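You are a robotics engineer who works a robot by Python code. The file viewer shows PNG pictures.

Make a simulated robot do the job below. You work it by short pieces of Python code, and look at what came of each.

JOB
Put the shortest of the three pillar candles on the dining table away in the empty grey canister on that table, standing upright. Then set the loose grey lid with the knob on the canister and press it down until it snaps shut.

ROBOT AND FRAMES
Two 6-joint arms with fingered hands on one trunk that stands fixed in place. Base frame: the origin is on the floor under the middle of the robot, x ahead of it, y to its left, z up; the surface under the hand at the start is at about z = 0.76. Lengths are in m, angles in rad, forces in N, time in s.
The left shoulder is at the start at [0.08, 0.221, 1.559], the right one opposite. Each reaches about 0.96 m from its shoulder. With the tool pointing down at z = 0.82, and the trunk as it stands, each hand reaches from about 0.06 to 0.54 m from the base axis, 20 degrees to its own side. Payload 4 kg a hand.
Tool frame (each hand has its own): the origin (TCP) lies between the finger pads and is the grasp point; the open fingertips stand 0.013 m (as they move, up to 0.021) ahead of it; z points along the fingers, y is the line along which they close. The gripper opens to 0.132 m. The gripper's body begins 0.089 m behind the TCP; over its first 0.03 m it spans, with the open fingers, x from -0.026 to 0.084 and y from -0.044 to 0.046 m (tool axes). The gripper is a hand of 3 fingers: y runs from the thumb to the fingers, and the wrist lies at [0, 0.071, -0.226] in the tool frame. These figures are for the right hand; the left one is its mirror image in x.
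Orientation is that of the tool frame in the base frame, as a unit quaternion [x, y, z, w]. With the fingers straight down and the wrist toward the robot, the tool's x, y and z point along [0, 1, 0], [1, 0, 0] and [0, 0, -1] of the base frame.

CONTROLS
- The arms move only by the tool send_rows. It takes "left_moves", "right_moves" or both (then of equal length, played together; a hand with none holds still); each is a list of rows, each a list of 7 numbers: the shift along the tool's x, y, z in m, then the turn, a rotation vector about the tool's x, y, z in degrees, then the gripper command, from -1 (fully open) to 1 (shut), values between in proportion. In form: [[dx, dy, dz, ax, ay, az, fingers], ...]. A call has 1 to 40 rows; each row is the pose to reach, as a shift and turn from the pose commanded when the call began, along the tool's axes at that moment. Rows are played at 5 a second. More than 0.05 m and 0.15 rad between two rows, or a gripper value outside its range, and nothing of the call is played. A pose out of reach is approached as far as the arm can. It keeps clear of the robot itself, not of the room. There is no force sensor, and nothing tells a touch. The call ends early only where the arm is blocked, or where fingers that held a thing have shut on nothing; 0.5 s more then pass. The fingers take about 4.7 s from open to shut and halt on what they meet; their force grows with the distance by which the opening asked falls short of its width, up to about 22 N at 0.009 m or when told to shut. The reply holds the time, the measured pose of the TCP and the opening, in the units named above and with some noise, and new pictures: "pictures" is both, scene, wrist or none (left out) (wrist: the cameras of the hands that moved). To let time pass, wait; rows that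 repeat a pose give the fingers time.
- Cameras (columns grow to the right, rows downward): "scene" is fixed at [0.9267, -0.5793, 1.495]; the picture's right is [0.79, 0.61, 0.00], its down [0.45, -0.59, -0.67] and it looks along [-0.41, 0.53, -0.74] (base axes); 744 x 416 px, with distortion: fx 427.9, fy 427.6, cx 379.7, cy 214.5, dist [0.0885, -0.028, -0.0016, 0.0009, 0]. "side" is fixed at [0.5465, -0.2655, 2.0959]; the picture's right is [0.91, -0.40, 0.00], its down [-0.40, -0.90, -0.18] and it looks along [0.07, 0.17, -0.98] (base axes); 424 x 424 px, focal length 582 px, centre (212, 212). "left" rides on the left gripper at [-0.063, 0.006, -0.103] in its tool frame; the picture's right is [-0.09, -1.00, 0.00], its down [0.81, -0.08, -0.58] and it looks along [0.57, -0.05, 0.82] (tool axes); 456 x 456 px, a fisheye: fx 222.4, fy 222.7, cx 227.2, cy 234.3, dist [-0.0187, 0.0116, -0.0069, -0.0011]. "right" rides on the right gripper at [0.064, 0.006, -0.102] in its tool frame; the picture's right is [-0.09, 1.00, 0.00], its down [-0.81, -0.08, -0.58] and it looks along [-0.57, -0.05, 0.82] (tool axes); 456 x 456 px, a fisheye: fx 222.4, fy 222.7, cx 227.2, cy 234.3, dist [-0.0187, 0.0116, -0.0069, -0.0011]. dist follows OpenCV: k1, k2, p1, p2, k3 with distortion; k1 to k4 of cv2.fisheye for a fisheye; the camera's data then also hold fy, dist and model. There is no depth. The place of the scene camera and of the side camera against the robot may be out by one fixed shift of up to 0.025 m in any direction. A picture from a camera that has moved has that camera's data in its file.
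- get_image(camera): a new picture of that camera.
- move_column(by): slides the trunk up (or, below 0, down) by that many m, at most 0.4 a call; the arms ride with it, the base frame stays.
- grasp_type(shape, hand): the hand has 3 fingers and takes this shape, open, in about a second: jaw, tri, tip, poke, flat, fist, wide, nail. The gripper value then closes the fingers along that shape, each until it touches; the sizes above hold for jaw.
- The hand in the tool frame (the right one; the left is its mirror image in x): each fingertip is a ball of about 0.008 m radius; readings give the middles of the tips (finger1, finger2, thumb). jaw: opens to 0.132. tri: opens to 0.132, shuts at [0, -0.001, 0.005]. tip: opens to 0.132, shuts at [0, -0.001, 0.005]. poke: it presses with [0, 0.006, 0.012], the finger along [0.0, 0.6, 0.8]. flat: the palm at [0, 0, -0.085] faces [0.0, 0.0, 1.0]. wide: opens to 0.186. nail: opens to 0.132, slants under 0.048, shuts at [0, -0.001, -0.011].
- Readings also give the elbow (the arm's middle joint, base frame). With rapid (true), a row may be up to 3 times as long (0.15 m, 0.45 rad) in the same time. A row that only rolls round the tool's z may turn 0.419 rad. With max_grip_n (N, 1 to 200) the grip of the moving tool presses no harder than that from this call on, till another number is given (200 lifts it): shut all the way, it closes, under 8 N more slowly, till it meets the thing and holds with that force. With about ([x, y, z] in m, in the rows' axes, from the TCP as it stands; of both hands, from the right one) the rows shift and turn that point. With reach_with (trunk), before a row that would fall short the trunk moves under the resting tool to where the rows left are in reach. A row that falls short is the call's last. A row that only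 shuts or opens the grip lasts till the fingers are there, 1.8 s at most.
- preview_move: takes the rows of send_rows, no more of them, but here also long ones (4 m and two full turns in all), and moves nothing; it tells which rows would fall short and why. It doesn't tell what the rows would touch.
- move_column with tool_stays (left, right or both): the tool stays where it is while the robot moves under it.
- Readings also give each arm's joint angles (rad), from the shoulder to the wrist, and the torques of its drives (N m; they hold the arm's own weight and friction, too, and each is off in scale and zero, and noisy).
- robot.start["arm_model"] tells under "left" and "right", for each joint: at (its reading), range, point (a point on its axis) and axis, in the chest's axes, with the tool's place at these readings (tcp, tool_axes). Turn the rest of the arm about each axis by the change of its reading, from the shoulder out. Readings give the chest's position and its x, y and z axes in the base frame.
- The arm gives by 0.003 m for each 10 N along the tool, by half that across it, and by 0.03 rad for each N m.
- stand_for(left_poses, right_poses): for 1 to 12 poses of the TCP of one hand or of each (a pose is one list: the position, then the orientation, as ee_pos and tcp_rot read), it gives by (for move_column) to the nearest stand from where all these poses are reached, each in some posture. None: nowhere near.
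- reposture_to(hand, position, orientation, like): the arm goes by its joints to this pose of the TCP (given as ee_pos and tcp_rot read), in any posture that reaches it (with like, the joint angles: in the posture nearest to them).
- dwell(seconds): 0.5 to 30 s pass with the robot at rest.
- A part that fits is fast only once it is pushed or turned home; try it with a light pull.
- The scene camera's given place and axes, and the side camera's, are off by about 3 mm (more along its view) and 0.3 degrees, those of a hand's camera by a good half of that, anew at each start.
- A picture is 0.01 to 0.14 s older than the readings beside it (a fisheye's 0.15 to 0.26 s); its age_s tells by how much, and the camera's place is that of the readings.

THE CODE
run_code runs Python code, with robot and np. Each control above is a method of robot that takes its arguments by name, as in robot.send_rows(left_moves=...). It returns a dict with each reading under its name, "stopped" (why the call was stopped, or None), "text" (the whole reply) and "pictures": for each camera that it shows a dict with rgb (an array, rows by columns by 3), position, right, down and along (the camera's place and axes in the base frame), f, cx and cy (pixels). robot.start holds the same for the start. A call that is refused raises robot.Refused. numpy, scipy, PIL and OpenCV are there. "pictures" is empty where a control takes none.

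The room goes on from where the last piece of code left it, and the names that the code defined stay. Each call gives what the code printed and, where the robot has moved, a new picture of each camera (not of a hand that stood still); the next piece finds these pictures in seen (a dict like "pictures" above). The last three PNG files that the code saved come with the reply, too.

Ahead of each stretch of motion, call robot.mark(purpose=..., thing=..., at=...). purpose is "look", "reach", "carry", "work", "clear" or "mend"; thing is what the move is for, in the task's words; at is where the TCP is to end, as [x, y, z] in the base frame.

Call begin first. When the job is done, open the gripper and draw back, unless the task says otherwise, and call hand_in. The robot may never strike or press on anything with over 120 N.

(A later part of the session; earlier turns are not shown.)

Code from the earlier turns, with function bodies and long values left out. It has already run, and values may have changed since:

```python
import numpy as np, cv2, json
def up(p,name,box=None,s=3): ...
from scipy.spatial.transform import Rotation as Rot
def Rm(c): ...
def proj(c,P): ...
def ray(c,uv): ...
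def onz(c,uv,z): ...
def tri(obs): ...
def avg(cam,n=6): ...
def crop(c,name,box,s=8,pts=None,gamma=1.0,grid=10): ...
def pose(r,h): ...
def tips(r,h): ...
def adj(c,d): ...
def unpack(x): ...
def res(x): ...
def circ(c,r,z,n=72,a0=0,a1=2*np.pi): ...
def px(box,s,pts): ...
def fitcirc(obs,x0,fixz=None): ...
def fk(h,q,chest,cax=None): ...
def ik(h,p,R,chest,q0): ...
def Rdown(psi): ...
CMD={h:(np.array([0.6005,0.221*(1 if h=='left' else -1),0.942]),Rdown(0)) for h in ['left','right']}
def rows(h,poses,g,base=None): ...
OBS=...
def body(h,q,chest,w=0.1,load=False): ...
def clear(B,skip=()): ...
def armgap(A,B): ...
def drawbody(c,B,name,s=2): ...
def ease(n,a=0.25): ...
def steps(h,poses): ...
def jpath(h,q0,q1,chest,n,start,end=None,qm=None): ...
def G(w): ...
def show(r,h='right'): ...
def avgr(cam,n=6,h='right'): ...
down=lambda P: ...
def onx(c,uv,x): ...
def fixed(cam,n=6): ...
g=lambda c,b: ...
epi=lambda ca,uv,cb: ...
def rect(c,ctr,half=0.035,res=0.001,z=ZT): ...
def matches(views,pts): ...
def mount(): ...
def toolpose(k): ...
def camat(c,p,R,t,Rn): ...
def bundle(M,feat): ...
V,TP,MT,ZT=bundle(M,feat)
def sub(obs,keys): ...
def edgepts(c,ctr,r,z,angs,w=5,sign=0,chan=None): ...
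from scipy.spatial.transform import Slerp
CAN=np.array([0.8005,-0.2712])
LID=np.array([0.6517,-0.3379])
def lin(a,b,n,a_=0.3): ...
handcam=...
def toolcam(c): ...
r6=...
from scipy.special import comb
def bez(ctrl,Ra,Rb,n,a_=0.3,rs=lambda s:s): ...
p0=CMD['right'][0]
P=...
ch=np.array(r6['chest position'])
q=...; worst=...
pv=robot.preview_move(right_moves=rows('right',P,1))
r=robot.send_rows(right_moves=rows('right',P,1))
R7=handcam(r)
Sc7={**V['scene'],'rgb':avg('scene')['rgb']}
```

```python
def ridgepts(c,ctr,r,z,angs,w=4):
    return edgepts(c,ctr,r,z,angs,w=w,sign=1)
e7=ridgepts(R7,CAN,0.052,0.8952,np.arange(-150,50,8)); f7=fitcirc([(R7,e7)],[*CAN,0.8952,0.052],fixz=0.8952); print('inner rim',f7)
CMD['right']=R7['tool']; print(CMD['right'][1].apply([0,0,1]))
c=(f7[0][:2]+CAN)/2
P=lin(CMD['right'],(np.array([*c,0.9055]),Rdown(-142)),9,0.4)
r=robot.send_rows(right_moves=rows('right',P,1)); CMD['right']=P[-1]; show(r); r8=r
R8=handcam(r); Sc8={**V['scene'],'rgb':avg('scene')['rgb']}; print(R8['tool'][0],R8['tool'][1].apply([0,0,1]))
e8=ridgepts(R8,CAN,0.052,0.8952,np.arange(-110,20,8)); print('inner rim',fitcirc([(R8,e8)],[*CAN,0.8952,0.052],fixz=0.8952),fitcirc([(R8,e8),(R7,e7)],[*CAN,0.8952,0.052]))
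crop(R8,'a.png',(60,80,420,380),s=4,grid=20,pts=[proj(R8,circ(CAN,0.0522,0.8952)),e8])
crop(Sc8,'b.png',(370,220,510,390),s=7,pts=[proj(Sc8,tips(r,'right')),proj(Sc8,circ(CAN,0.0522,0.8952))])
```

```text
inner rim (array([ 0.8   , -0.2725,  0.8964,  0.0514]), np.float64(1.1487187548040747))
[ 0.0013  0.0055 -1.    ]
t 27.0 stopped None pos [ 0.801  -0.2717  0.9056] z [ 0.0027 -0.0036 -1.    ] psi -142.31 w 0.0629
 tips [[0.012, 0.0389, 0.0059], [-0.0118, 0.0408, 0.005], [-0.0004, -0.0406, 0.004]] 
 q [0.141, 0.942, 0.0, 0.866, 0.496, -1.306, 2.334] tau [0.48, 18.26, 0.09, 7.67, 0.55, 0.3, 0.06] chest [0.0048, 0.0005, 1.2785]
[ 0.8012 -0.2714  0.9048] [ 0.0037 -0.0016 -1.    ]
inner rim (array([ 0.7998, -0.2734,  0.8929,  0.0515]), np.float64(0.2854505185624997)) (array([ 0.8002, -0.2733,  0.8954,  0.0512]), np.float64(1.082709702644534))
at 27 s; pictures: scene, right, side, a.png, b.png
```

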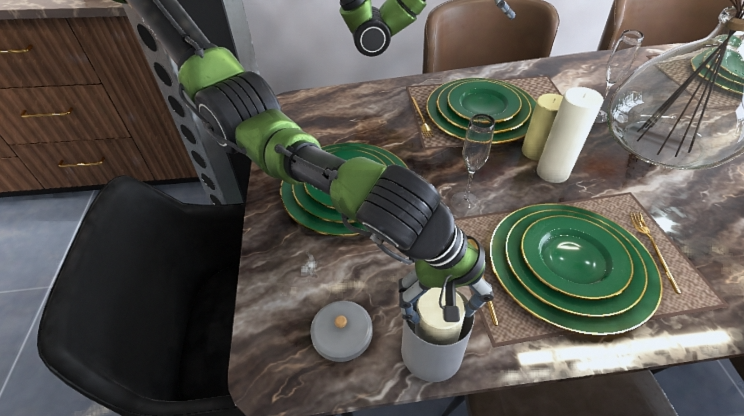

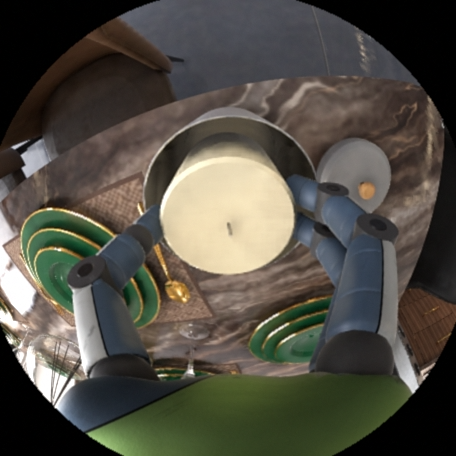

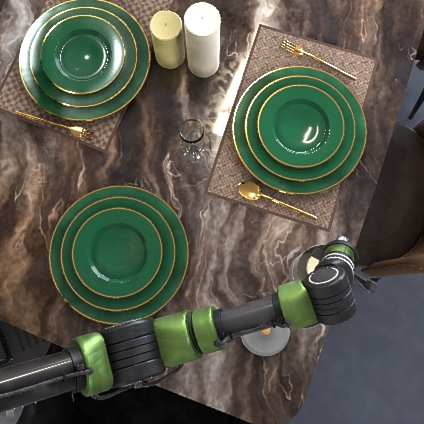

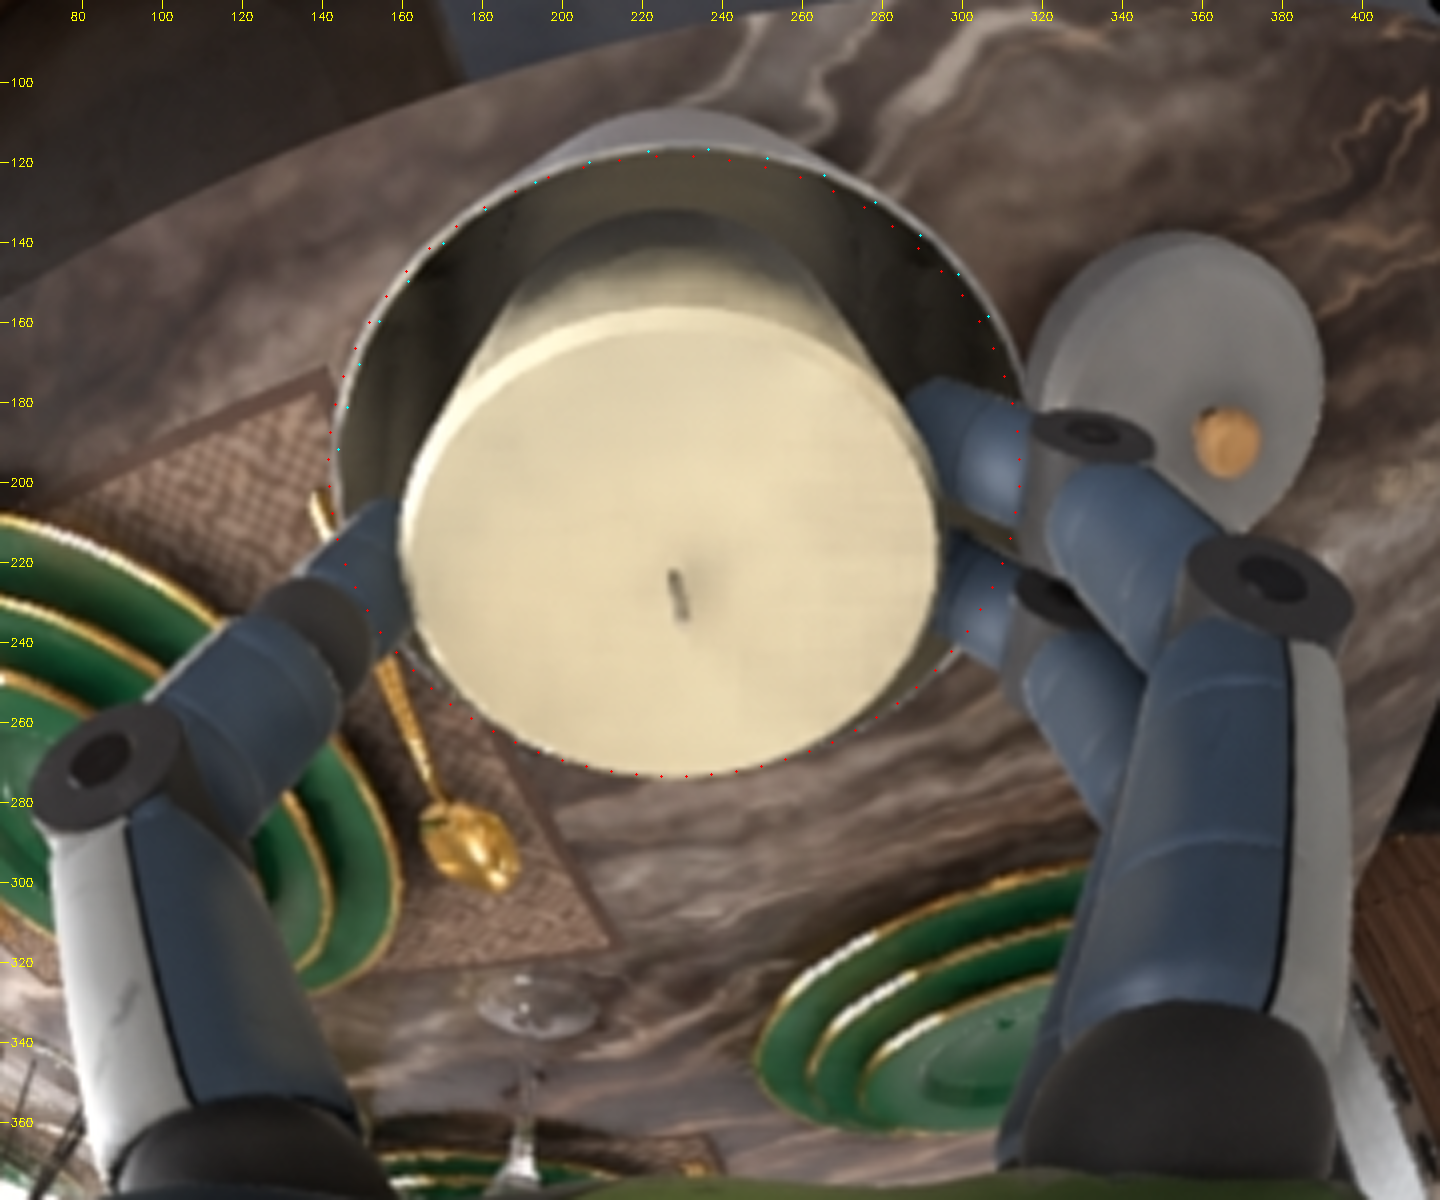

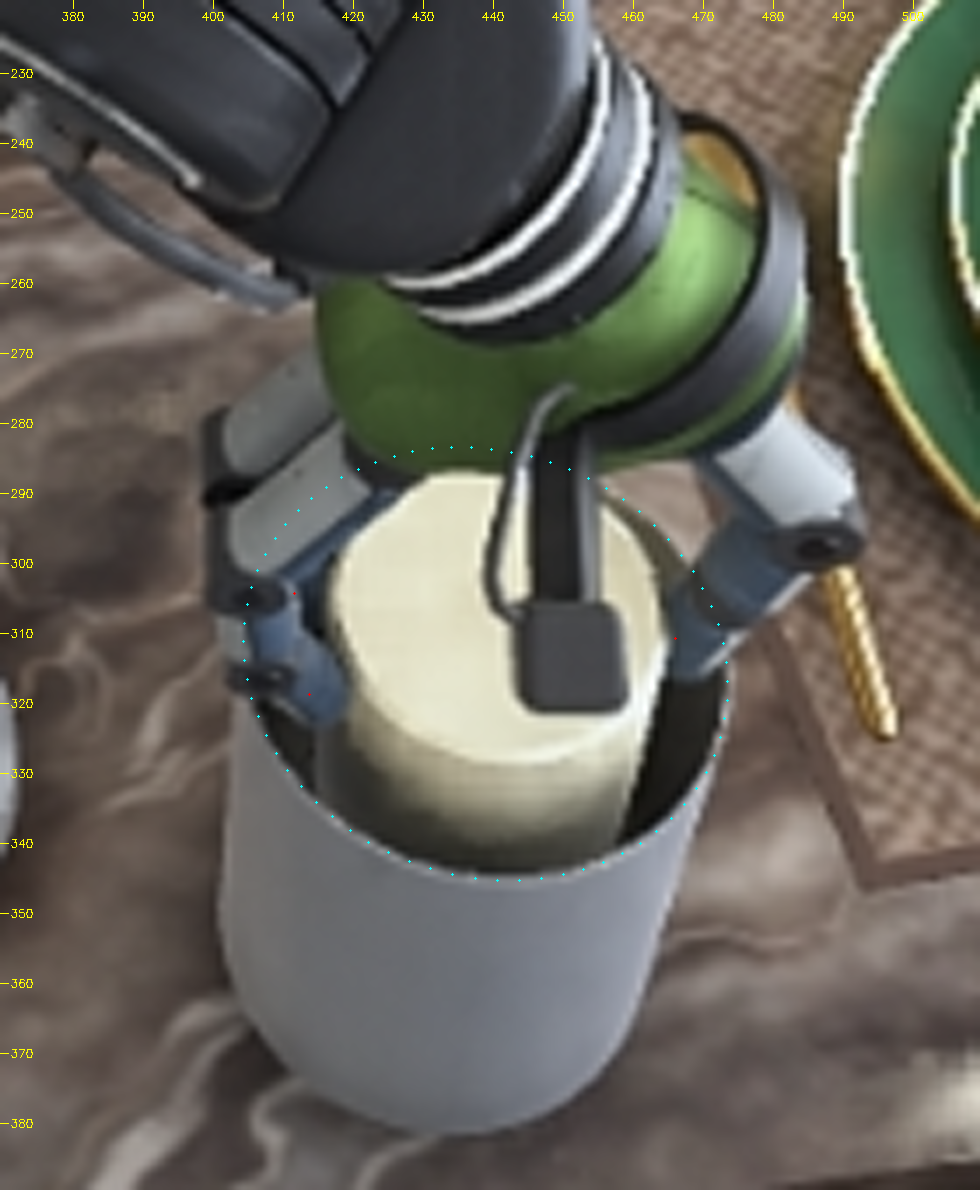

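```python
robot.mark(purpose='clear',thing='shortest pillar candle',at=[0.801,-0.272,0.905])
r=robot.send_rows(right_moves=[[0,0,0,0,0,0,G(0.075)]]); show(r); r9=r
R9=handcam(r); Sc9={**V['scene'],'rgb':avg('scene')['rgb']}; print(R9['tool'][0],R9['tool'][1].apply([0,0,1]))
crop(R9,'a.png',(60,80,420,380),s=4,grid=20,gamma=0.7,pts=[proj(R9,circ(CAN,0.0522,0.8952)),proj(R9,circ(CAN,0.036,0.837))])
crop(Sc9,'b.png',(370,220,510,390),s=7,gamma=0.7,pts=[proj(Sc9,circ(CAN,0.0522,0.8952))])
```

```text
t 30.1 stopped None pos [ 0.8013 -0.2698  0.905 ] z [ 0.0027 -0.0036 -1.    ] psi -142.31 w 0.0543
 tips [[0.0119, 0.0339, 0.0051], [-0.0128, 0.0355, 0.0034], [-0.0007, -0.0337, 0.0028]] 
 q [0.14, 0.944, 0.0, 0.864, 0.496, -1.306, 2.335] tau [1.17, 16.67, 0.47, 6.61, 0.13, -0.02, -0.08] chest [0.0051, 0.0016, 1.2789]
[ 0.8011 -0.2709  0.9044] [ 0.0042 -0.003  -1.    ]
at 30 s; pictures: scene, right, side, a.png, b.png
```

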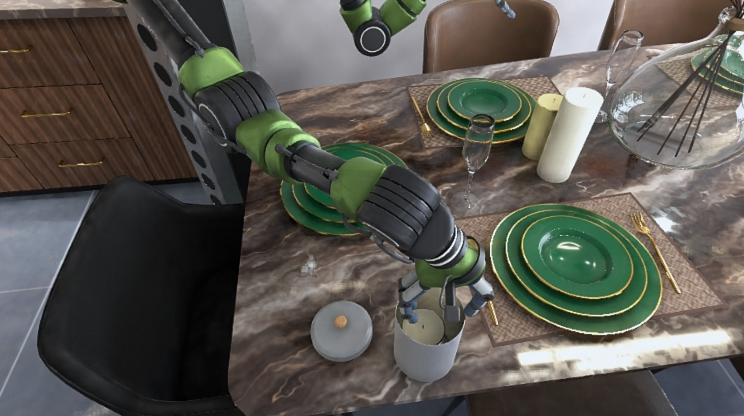

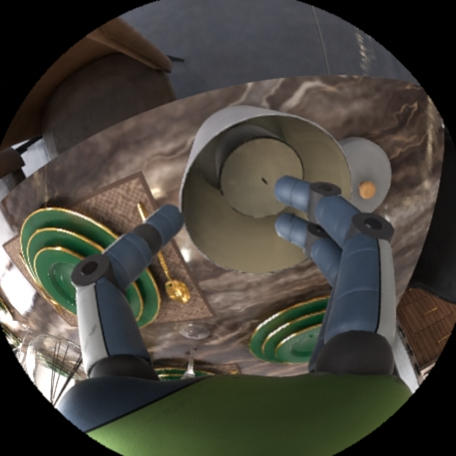

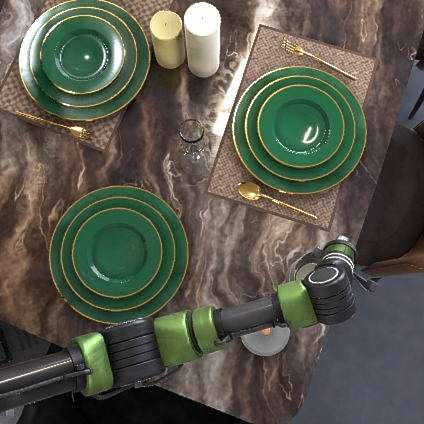

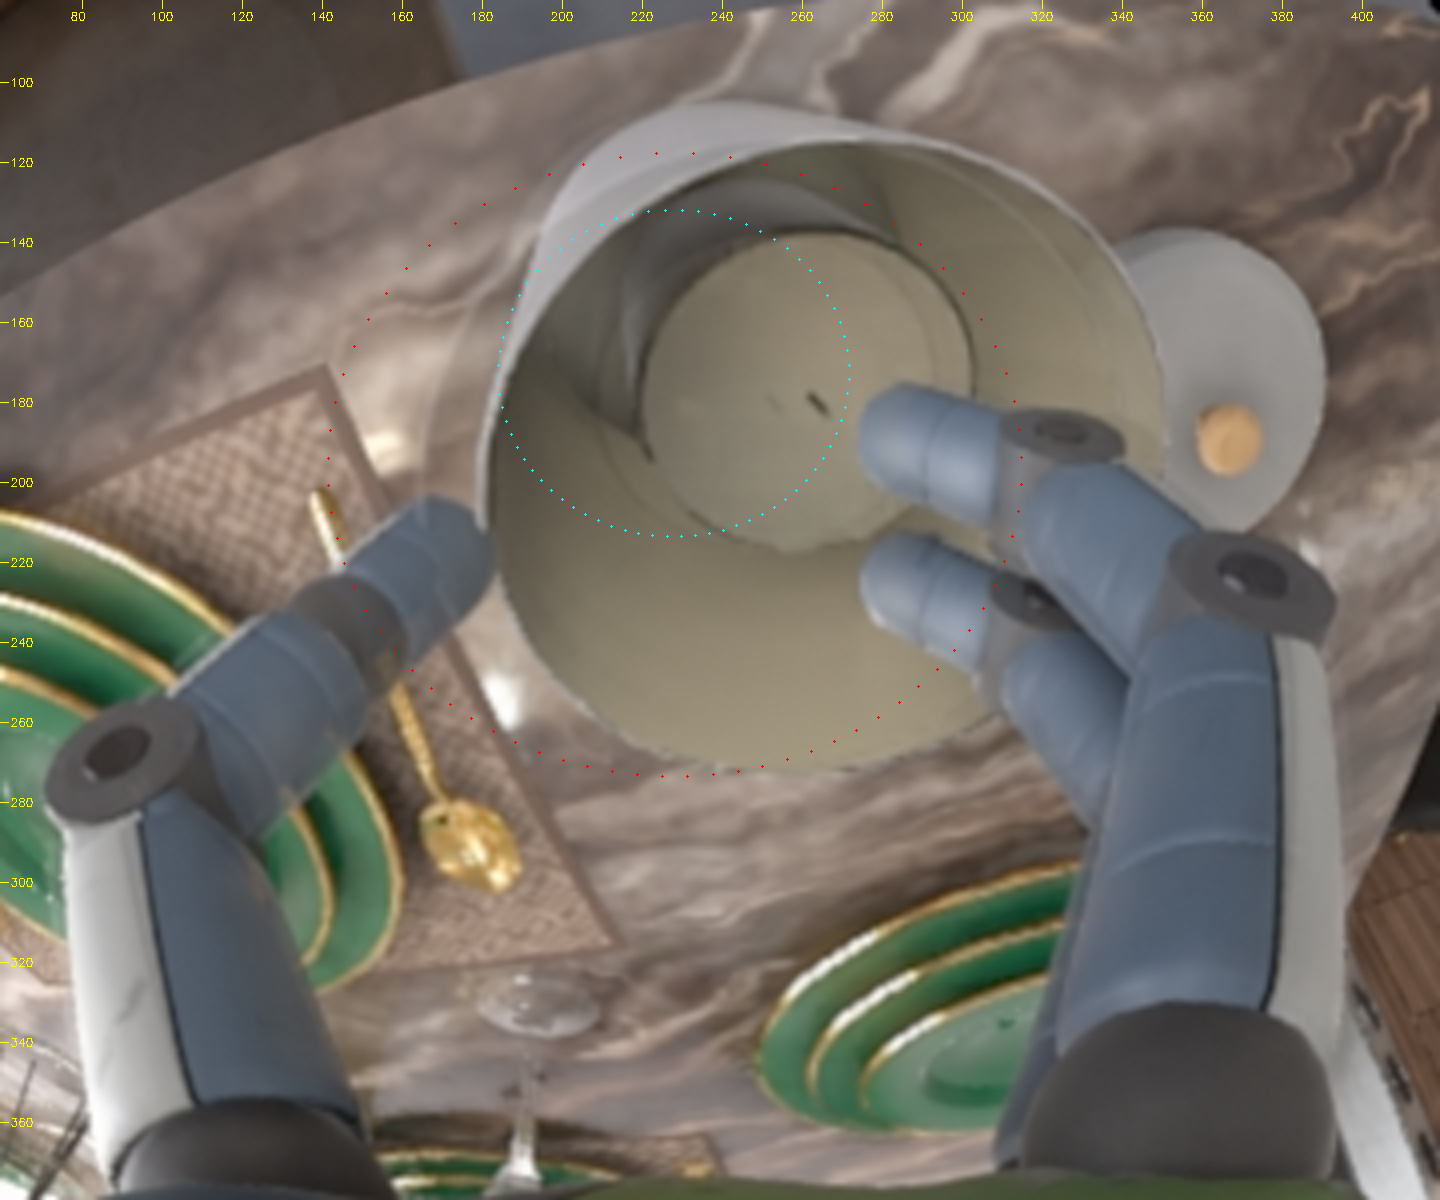

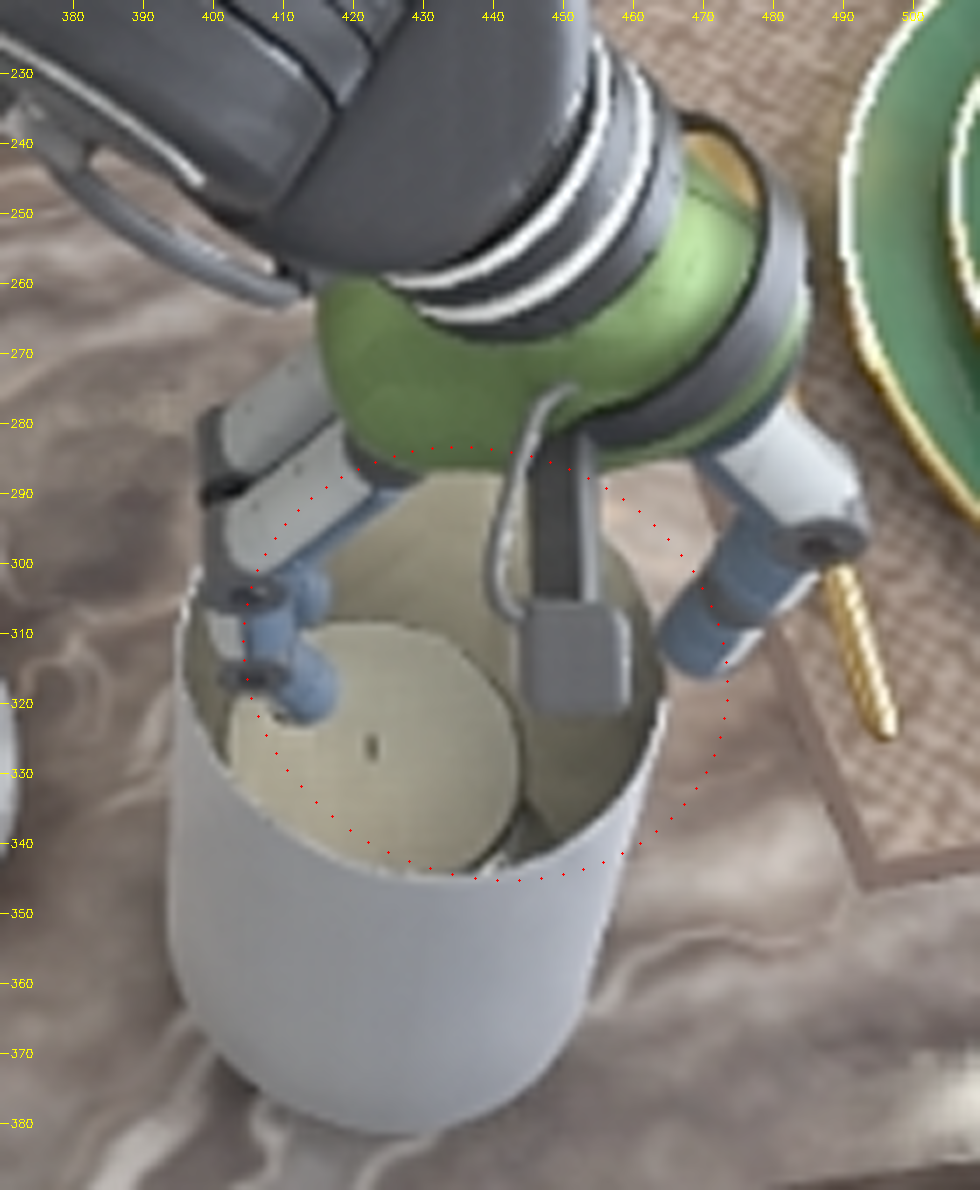

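```python
print(r9['text'])
print(robot.preview_move(right_moves=[[0,0,0,0,0,0,G(0.075)]])['text'])
R9b=handcam(r9); Sc9={**V['scene'],'rgb':avg('scene')['rgb']}; Sd9={**V['side'],'rgb':avg('side')['rgb']}
crop(R9b,'a.png',(60,80,420,380),s=4,grid=20,gamma=0.8)
crop(Sc9,'b.png',(370,220,510,390),s=7,gamma=0.8,pts=[proj(Sc9,circ(CAN,0.0522,0.8952)),proj(Sc9,circ(CAN,0.0527,0.762))])
print({k:(v['age_s']) for k,v in r9['pictures'].items()})
if 'right' in r9['pictures']: crop(r9['pictures']['right'],'c.png',(60,80,420,380),s=4,grid=20,gamma=0.8)
```

```text
time_s: 30.1
left_ee_pos: [0.4853, 0.6403, 1.0157]
left_tcp_rot: [0.315, 0.775, 0.507, 0.207]
left_grip_width: 0.132
left_shape: jaw
left_fingertips: [[-0.0118, 0.0739, 0.0054], [0.0123, 0.0739, 0.0051], [-0.0004, -0.0752, 0.0036]]
left_joint angles: [0.81, 0.321, 0.0, 2.126, 0.009, -1.984, -0.007]
left_joint torques: [0.42, 12.72, -0.83, 5.93, 0.12, 0.6, -0.15]
left_elbow: [0.1841, 0.3339, 0.937]
right_ee_pos: [0.8013, -0.2698, 0.905]
right_tcp_rot: [0.898, -0.441, 0.002, 0.001]
right_grip_width: 0.0543
right_shape: jaw
right_fingertips: [[0.0119, 0.0339, 0.0051], [-0.0128, 0.0355, 0.0034], [-0.0007, -0.0337, 0.0028]]
right_joint angles: [0.14, 0.944, 0.0, 0.864, 0.496, -1.306, 2.335]
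right_joint torques: [1.17, 16.67, 0.47, 6.61, 0.13, -0.02, -0.08]
right_elbow: [0.4049, -0.2661, 1.0896]
right joints allow a turn about the tool's z of: [0.524, -0.524]
trunk travel left (down, up): [-0.531, 0.309]
chest position: [0.0051, 0.0016, 1.2789]
chest axes: [[1.0, 0.0001, -0.0032], [-0.0002, 1.0, -0.0008], [0.0032, 0.0008, 1.0]]
every row is in reach
right fingertips at the last pose, as now bent (base frame): [[0.774, -0.307, 0.9], [0.759, -0.288, 0.9], [0.836, -0.244, 0.901]]
{}
at 30 s; pictures: scene, side, a.png, b.png
```

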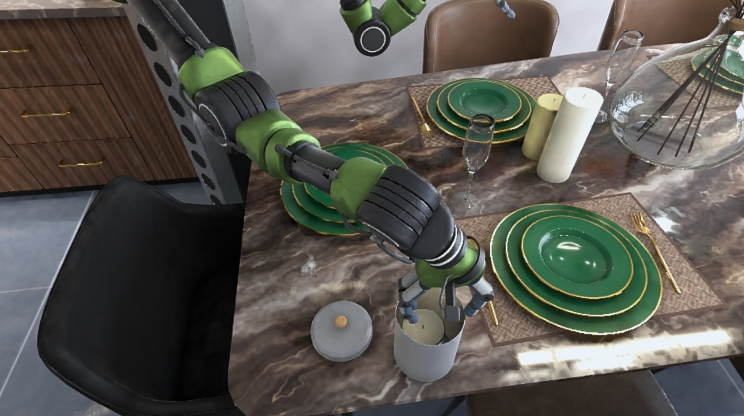

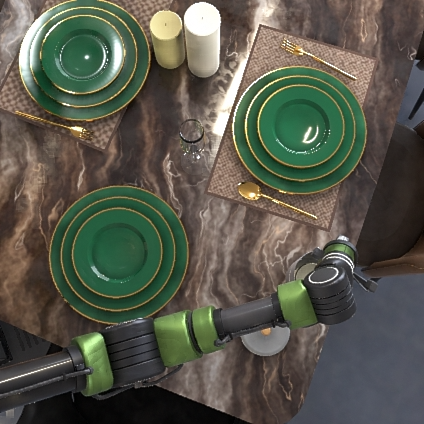

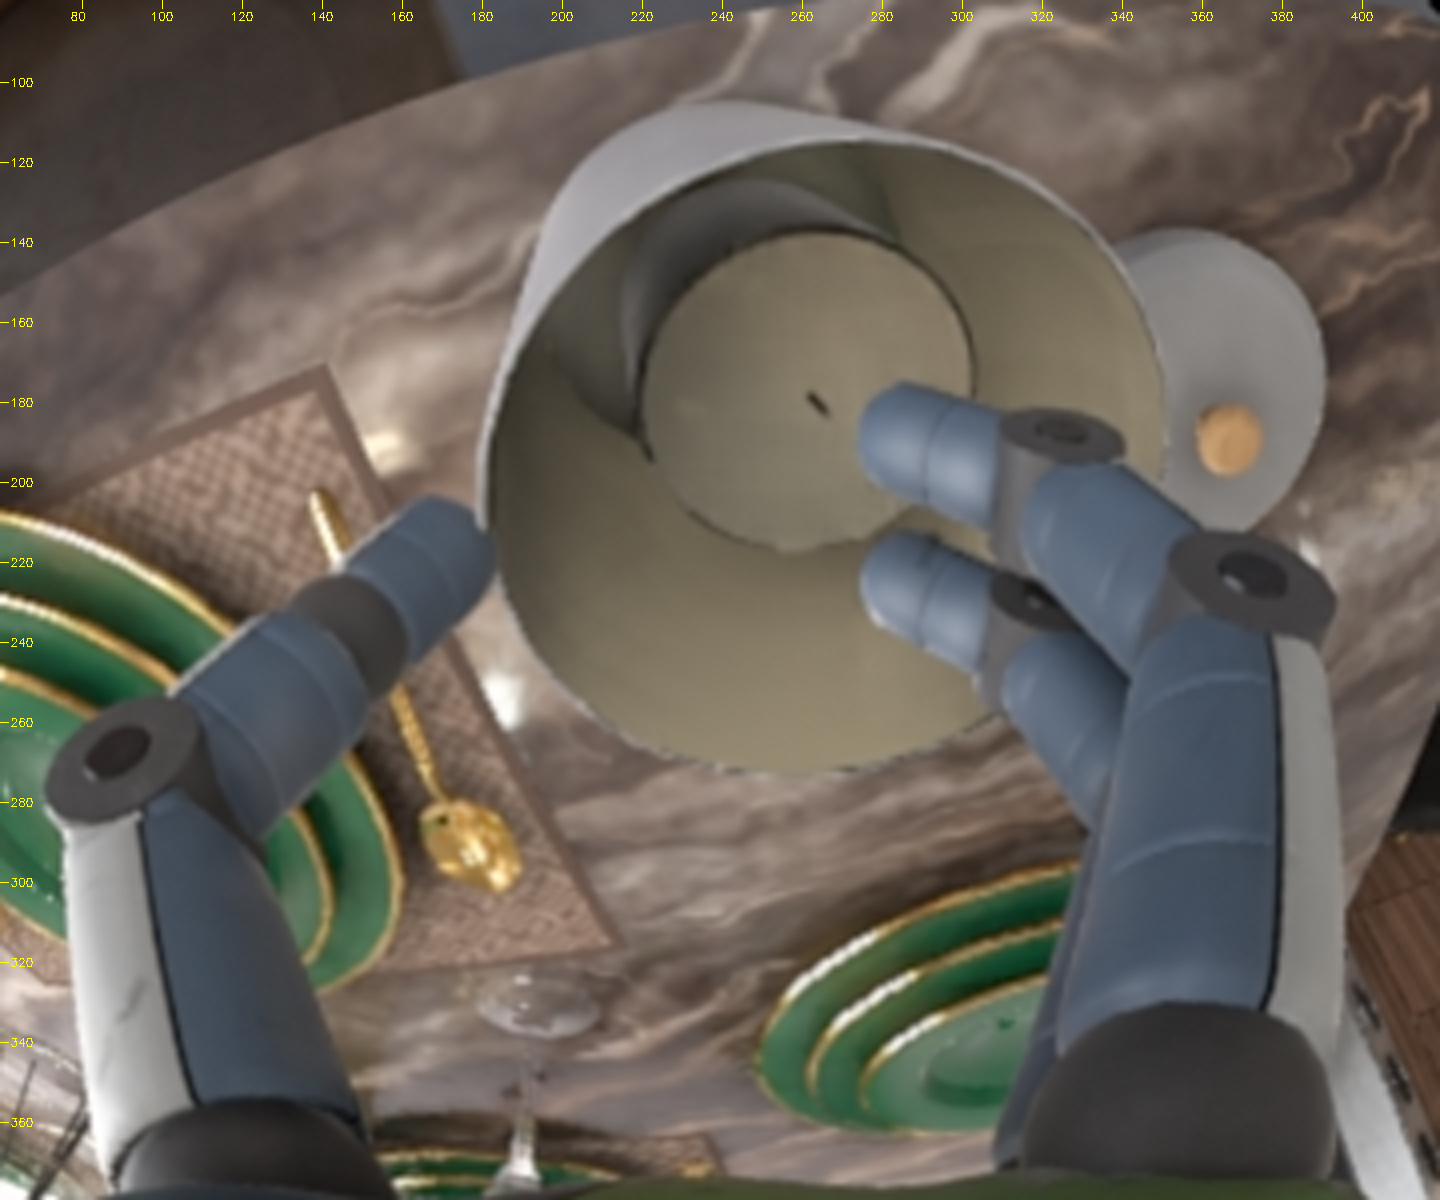

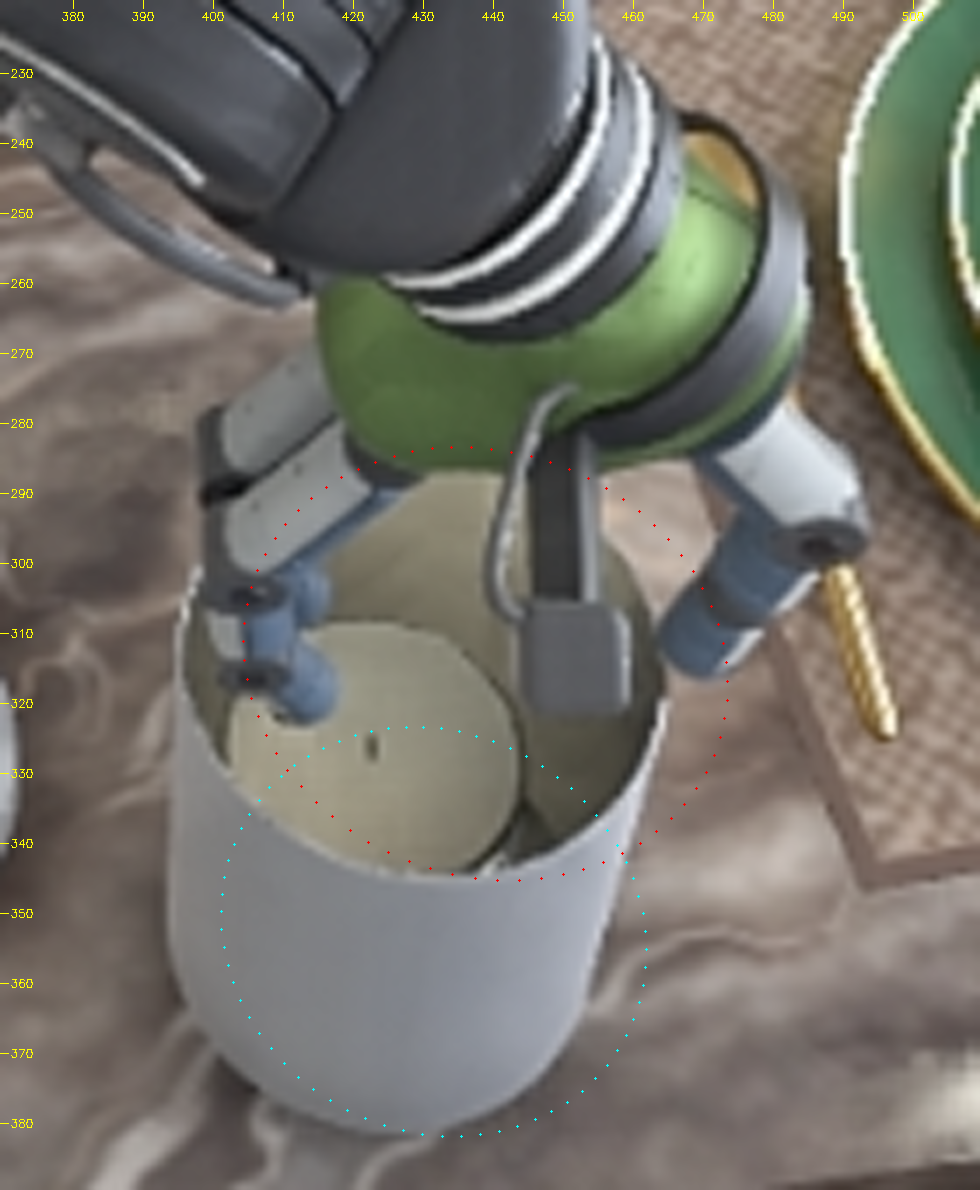

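```python
CMD['right']=(np.array([0.8012,-0.271,0.905]),R8['tool'][1])
OBS['can']=(0.789,-0.280,0.056,0.896)
p0=CMD['right'][0]
P=bez([p0,p0+[0,0,0.09],[0.78,-0.28,0.98],[*LID,0.99],[*LID,0.96],[*LID,0.85]],CMD['right'][1],Rdown(-140),18,0.3)
ws=np.r_[[0.075]*7,np.linspace(0.075,0.044,8),[0.044]*3]
q=r9['right_joint angles']
for (p,R),w in zip(P,ws):
    q,e=ik('right',p,R,ch,q); print(p,round(e,4),clear(body('right',q,ch,w+0.03))[0])
pv=robot.preview_move(right_moves=rows('right',P,[G(w) for w in ws])); print(pv['text'])
if 'every row is in reach' in pv['text']:
    robot.mark(purpose='reach',thing='grey lid with the knob',at=[0.6517,-0.3379,0.80])
    r=robot.send_rows(right_moves=rows('right',P,[G(w) for w in ws])); CMD['right']=P[-1]; show(r); r10=r
    robot.get_image(camera='right')
    R10=handcam(r); Sc10={**V['scene'],'rgb':avg('scene')['rgb']}; Sd10={**V['side'],'rgb':avg('side')['rgb']}; print(R10['tool'][0],R10['tool'][1].apply([0,0,1]))
    crop(R10,'a.png',(0,0,456,456),s=3,grid=50,pts=[proj(R10,circ(LID,0.055,0.775)),proj(R10,circ(LID,0.0105,0.798))])
    crop(Sc10,'b.png',(290,220,510,390),s=6,gamma=0.8,pts=[proj(Sc10,circ(CAN,0.0522,0.8952))])
    crop(Sd10,'c.png',(225,215,365,370),s=8,gamma=0.8,pts=[proj(Sd10,circ(CAN,0.0522,0.8952))])
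```

```text
[ 0.8012 -0.271   0.9086] 0.0 (-0.011, 'can', 'f2')
[ 0.8011 -0.2711  0.9152] 0.0 (-0.004, 'can', 'f2')
[ 0.8004 -0.2713  0.927 ] 0.0 (0.008, 'can', 'f2')
[ 0.7975 -0.2726  0.9441] 0.0 (0.025, 'can', 'f2')
[ 0.7877 -0.2769  0.9625] 0.0 (0.043, 'can', 'f2')
[ 0.7696 -0.285   0.9735] 0.0 (0.055, 'can', 'thumb')
[ 0.749  -0.2942  0.9773] 0.0 (0.058, 'can', 'thumb')
[ 0.7281 -0.3036  0.977 ] 0.0 (0.058, 'can', 'thumb')
[ 0.7074 -0.3128  0.9732] 0.0 (0.054, 'can', 'thumb')
[ 0.6878 -0.3216  0.9653] 0.0 (0.046, 'can', 'thumb')
[ 0.671  -0.3292  0.9519] 0.0 (0.037, 'can', 'thumb')
[ 0.6598 -0.3343  0.9327] 0.0 (0.03, 'can', 'thumb')
[ 0.6543 -0.3367  0.9106] 0.0 (0.029, 'can', 'thumb')
[ 0.6523 -0.3376  0.8893] 0.0 (0.033, 'can', 'thumb')
[ 0.6518 -0.3379  0.872 ] 0.0 (0.036, 'can', 'thumb')
[ 0.6517 -0.3379  0.8602] 0.0 (0.036, 'can', 'thumb')
[ 0.6517 -0.3379  0.8535] 0.0 (0.036, 'can', 'thumb')
[ 0.6517 -0.3379  0.85  ] 0.0 (0.036, 'can', 'thumb')
every row is in reach
right fingertips at the last pose, as now bent (base frame): [[0.626, -0.375, 0.846], [0.61, -0.357, 0.846], [0.685, -0.31, 0.847]]
t 34.5 stopped None pos [ 0.6505 -0.3384  0.8505] z [-0.0045 -0.0001 -1.    ] psi -139.65 w 0.0433
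 tips [[0.0118, 0.0307, 0.0052], [-0.0118, 0.0296, 0.0046], [0.0001, -0.0306, 0.004]] 
 q [0.307, 0.503, 0.0, 1.503, 0.576, -1.585, 2.267] tau [0.61, 12.56, 0.38, 6.41, 0.54, 0.31, -0.07] chest [0.0022, 0.0001, 1.2785]
[ 0.6506 -0.3383  0.8503] [-0.0035  0.0008 -1.    ]
at 35 s; pictures: scene, right, side, a.png, b.png, c.png
```

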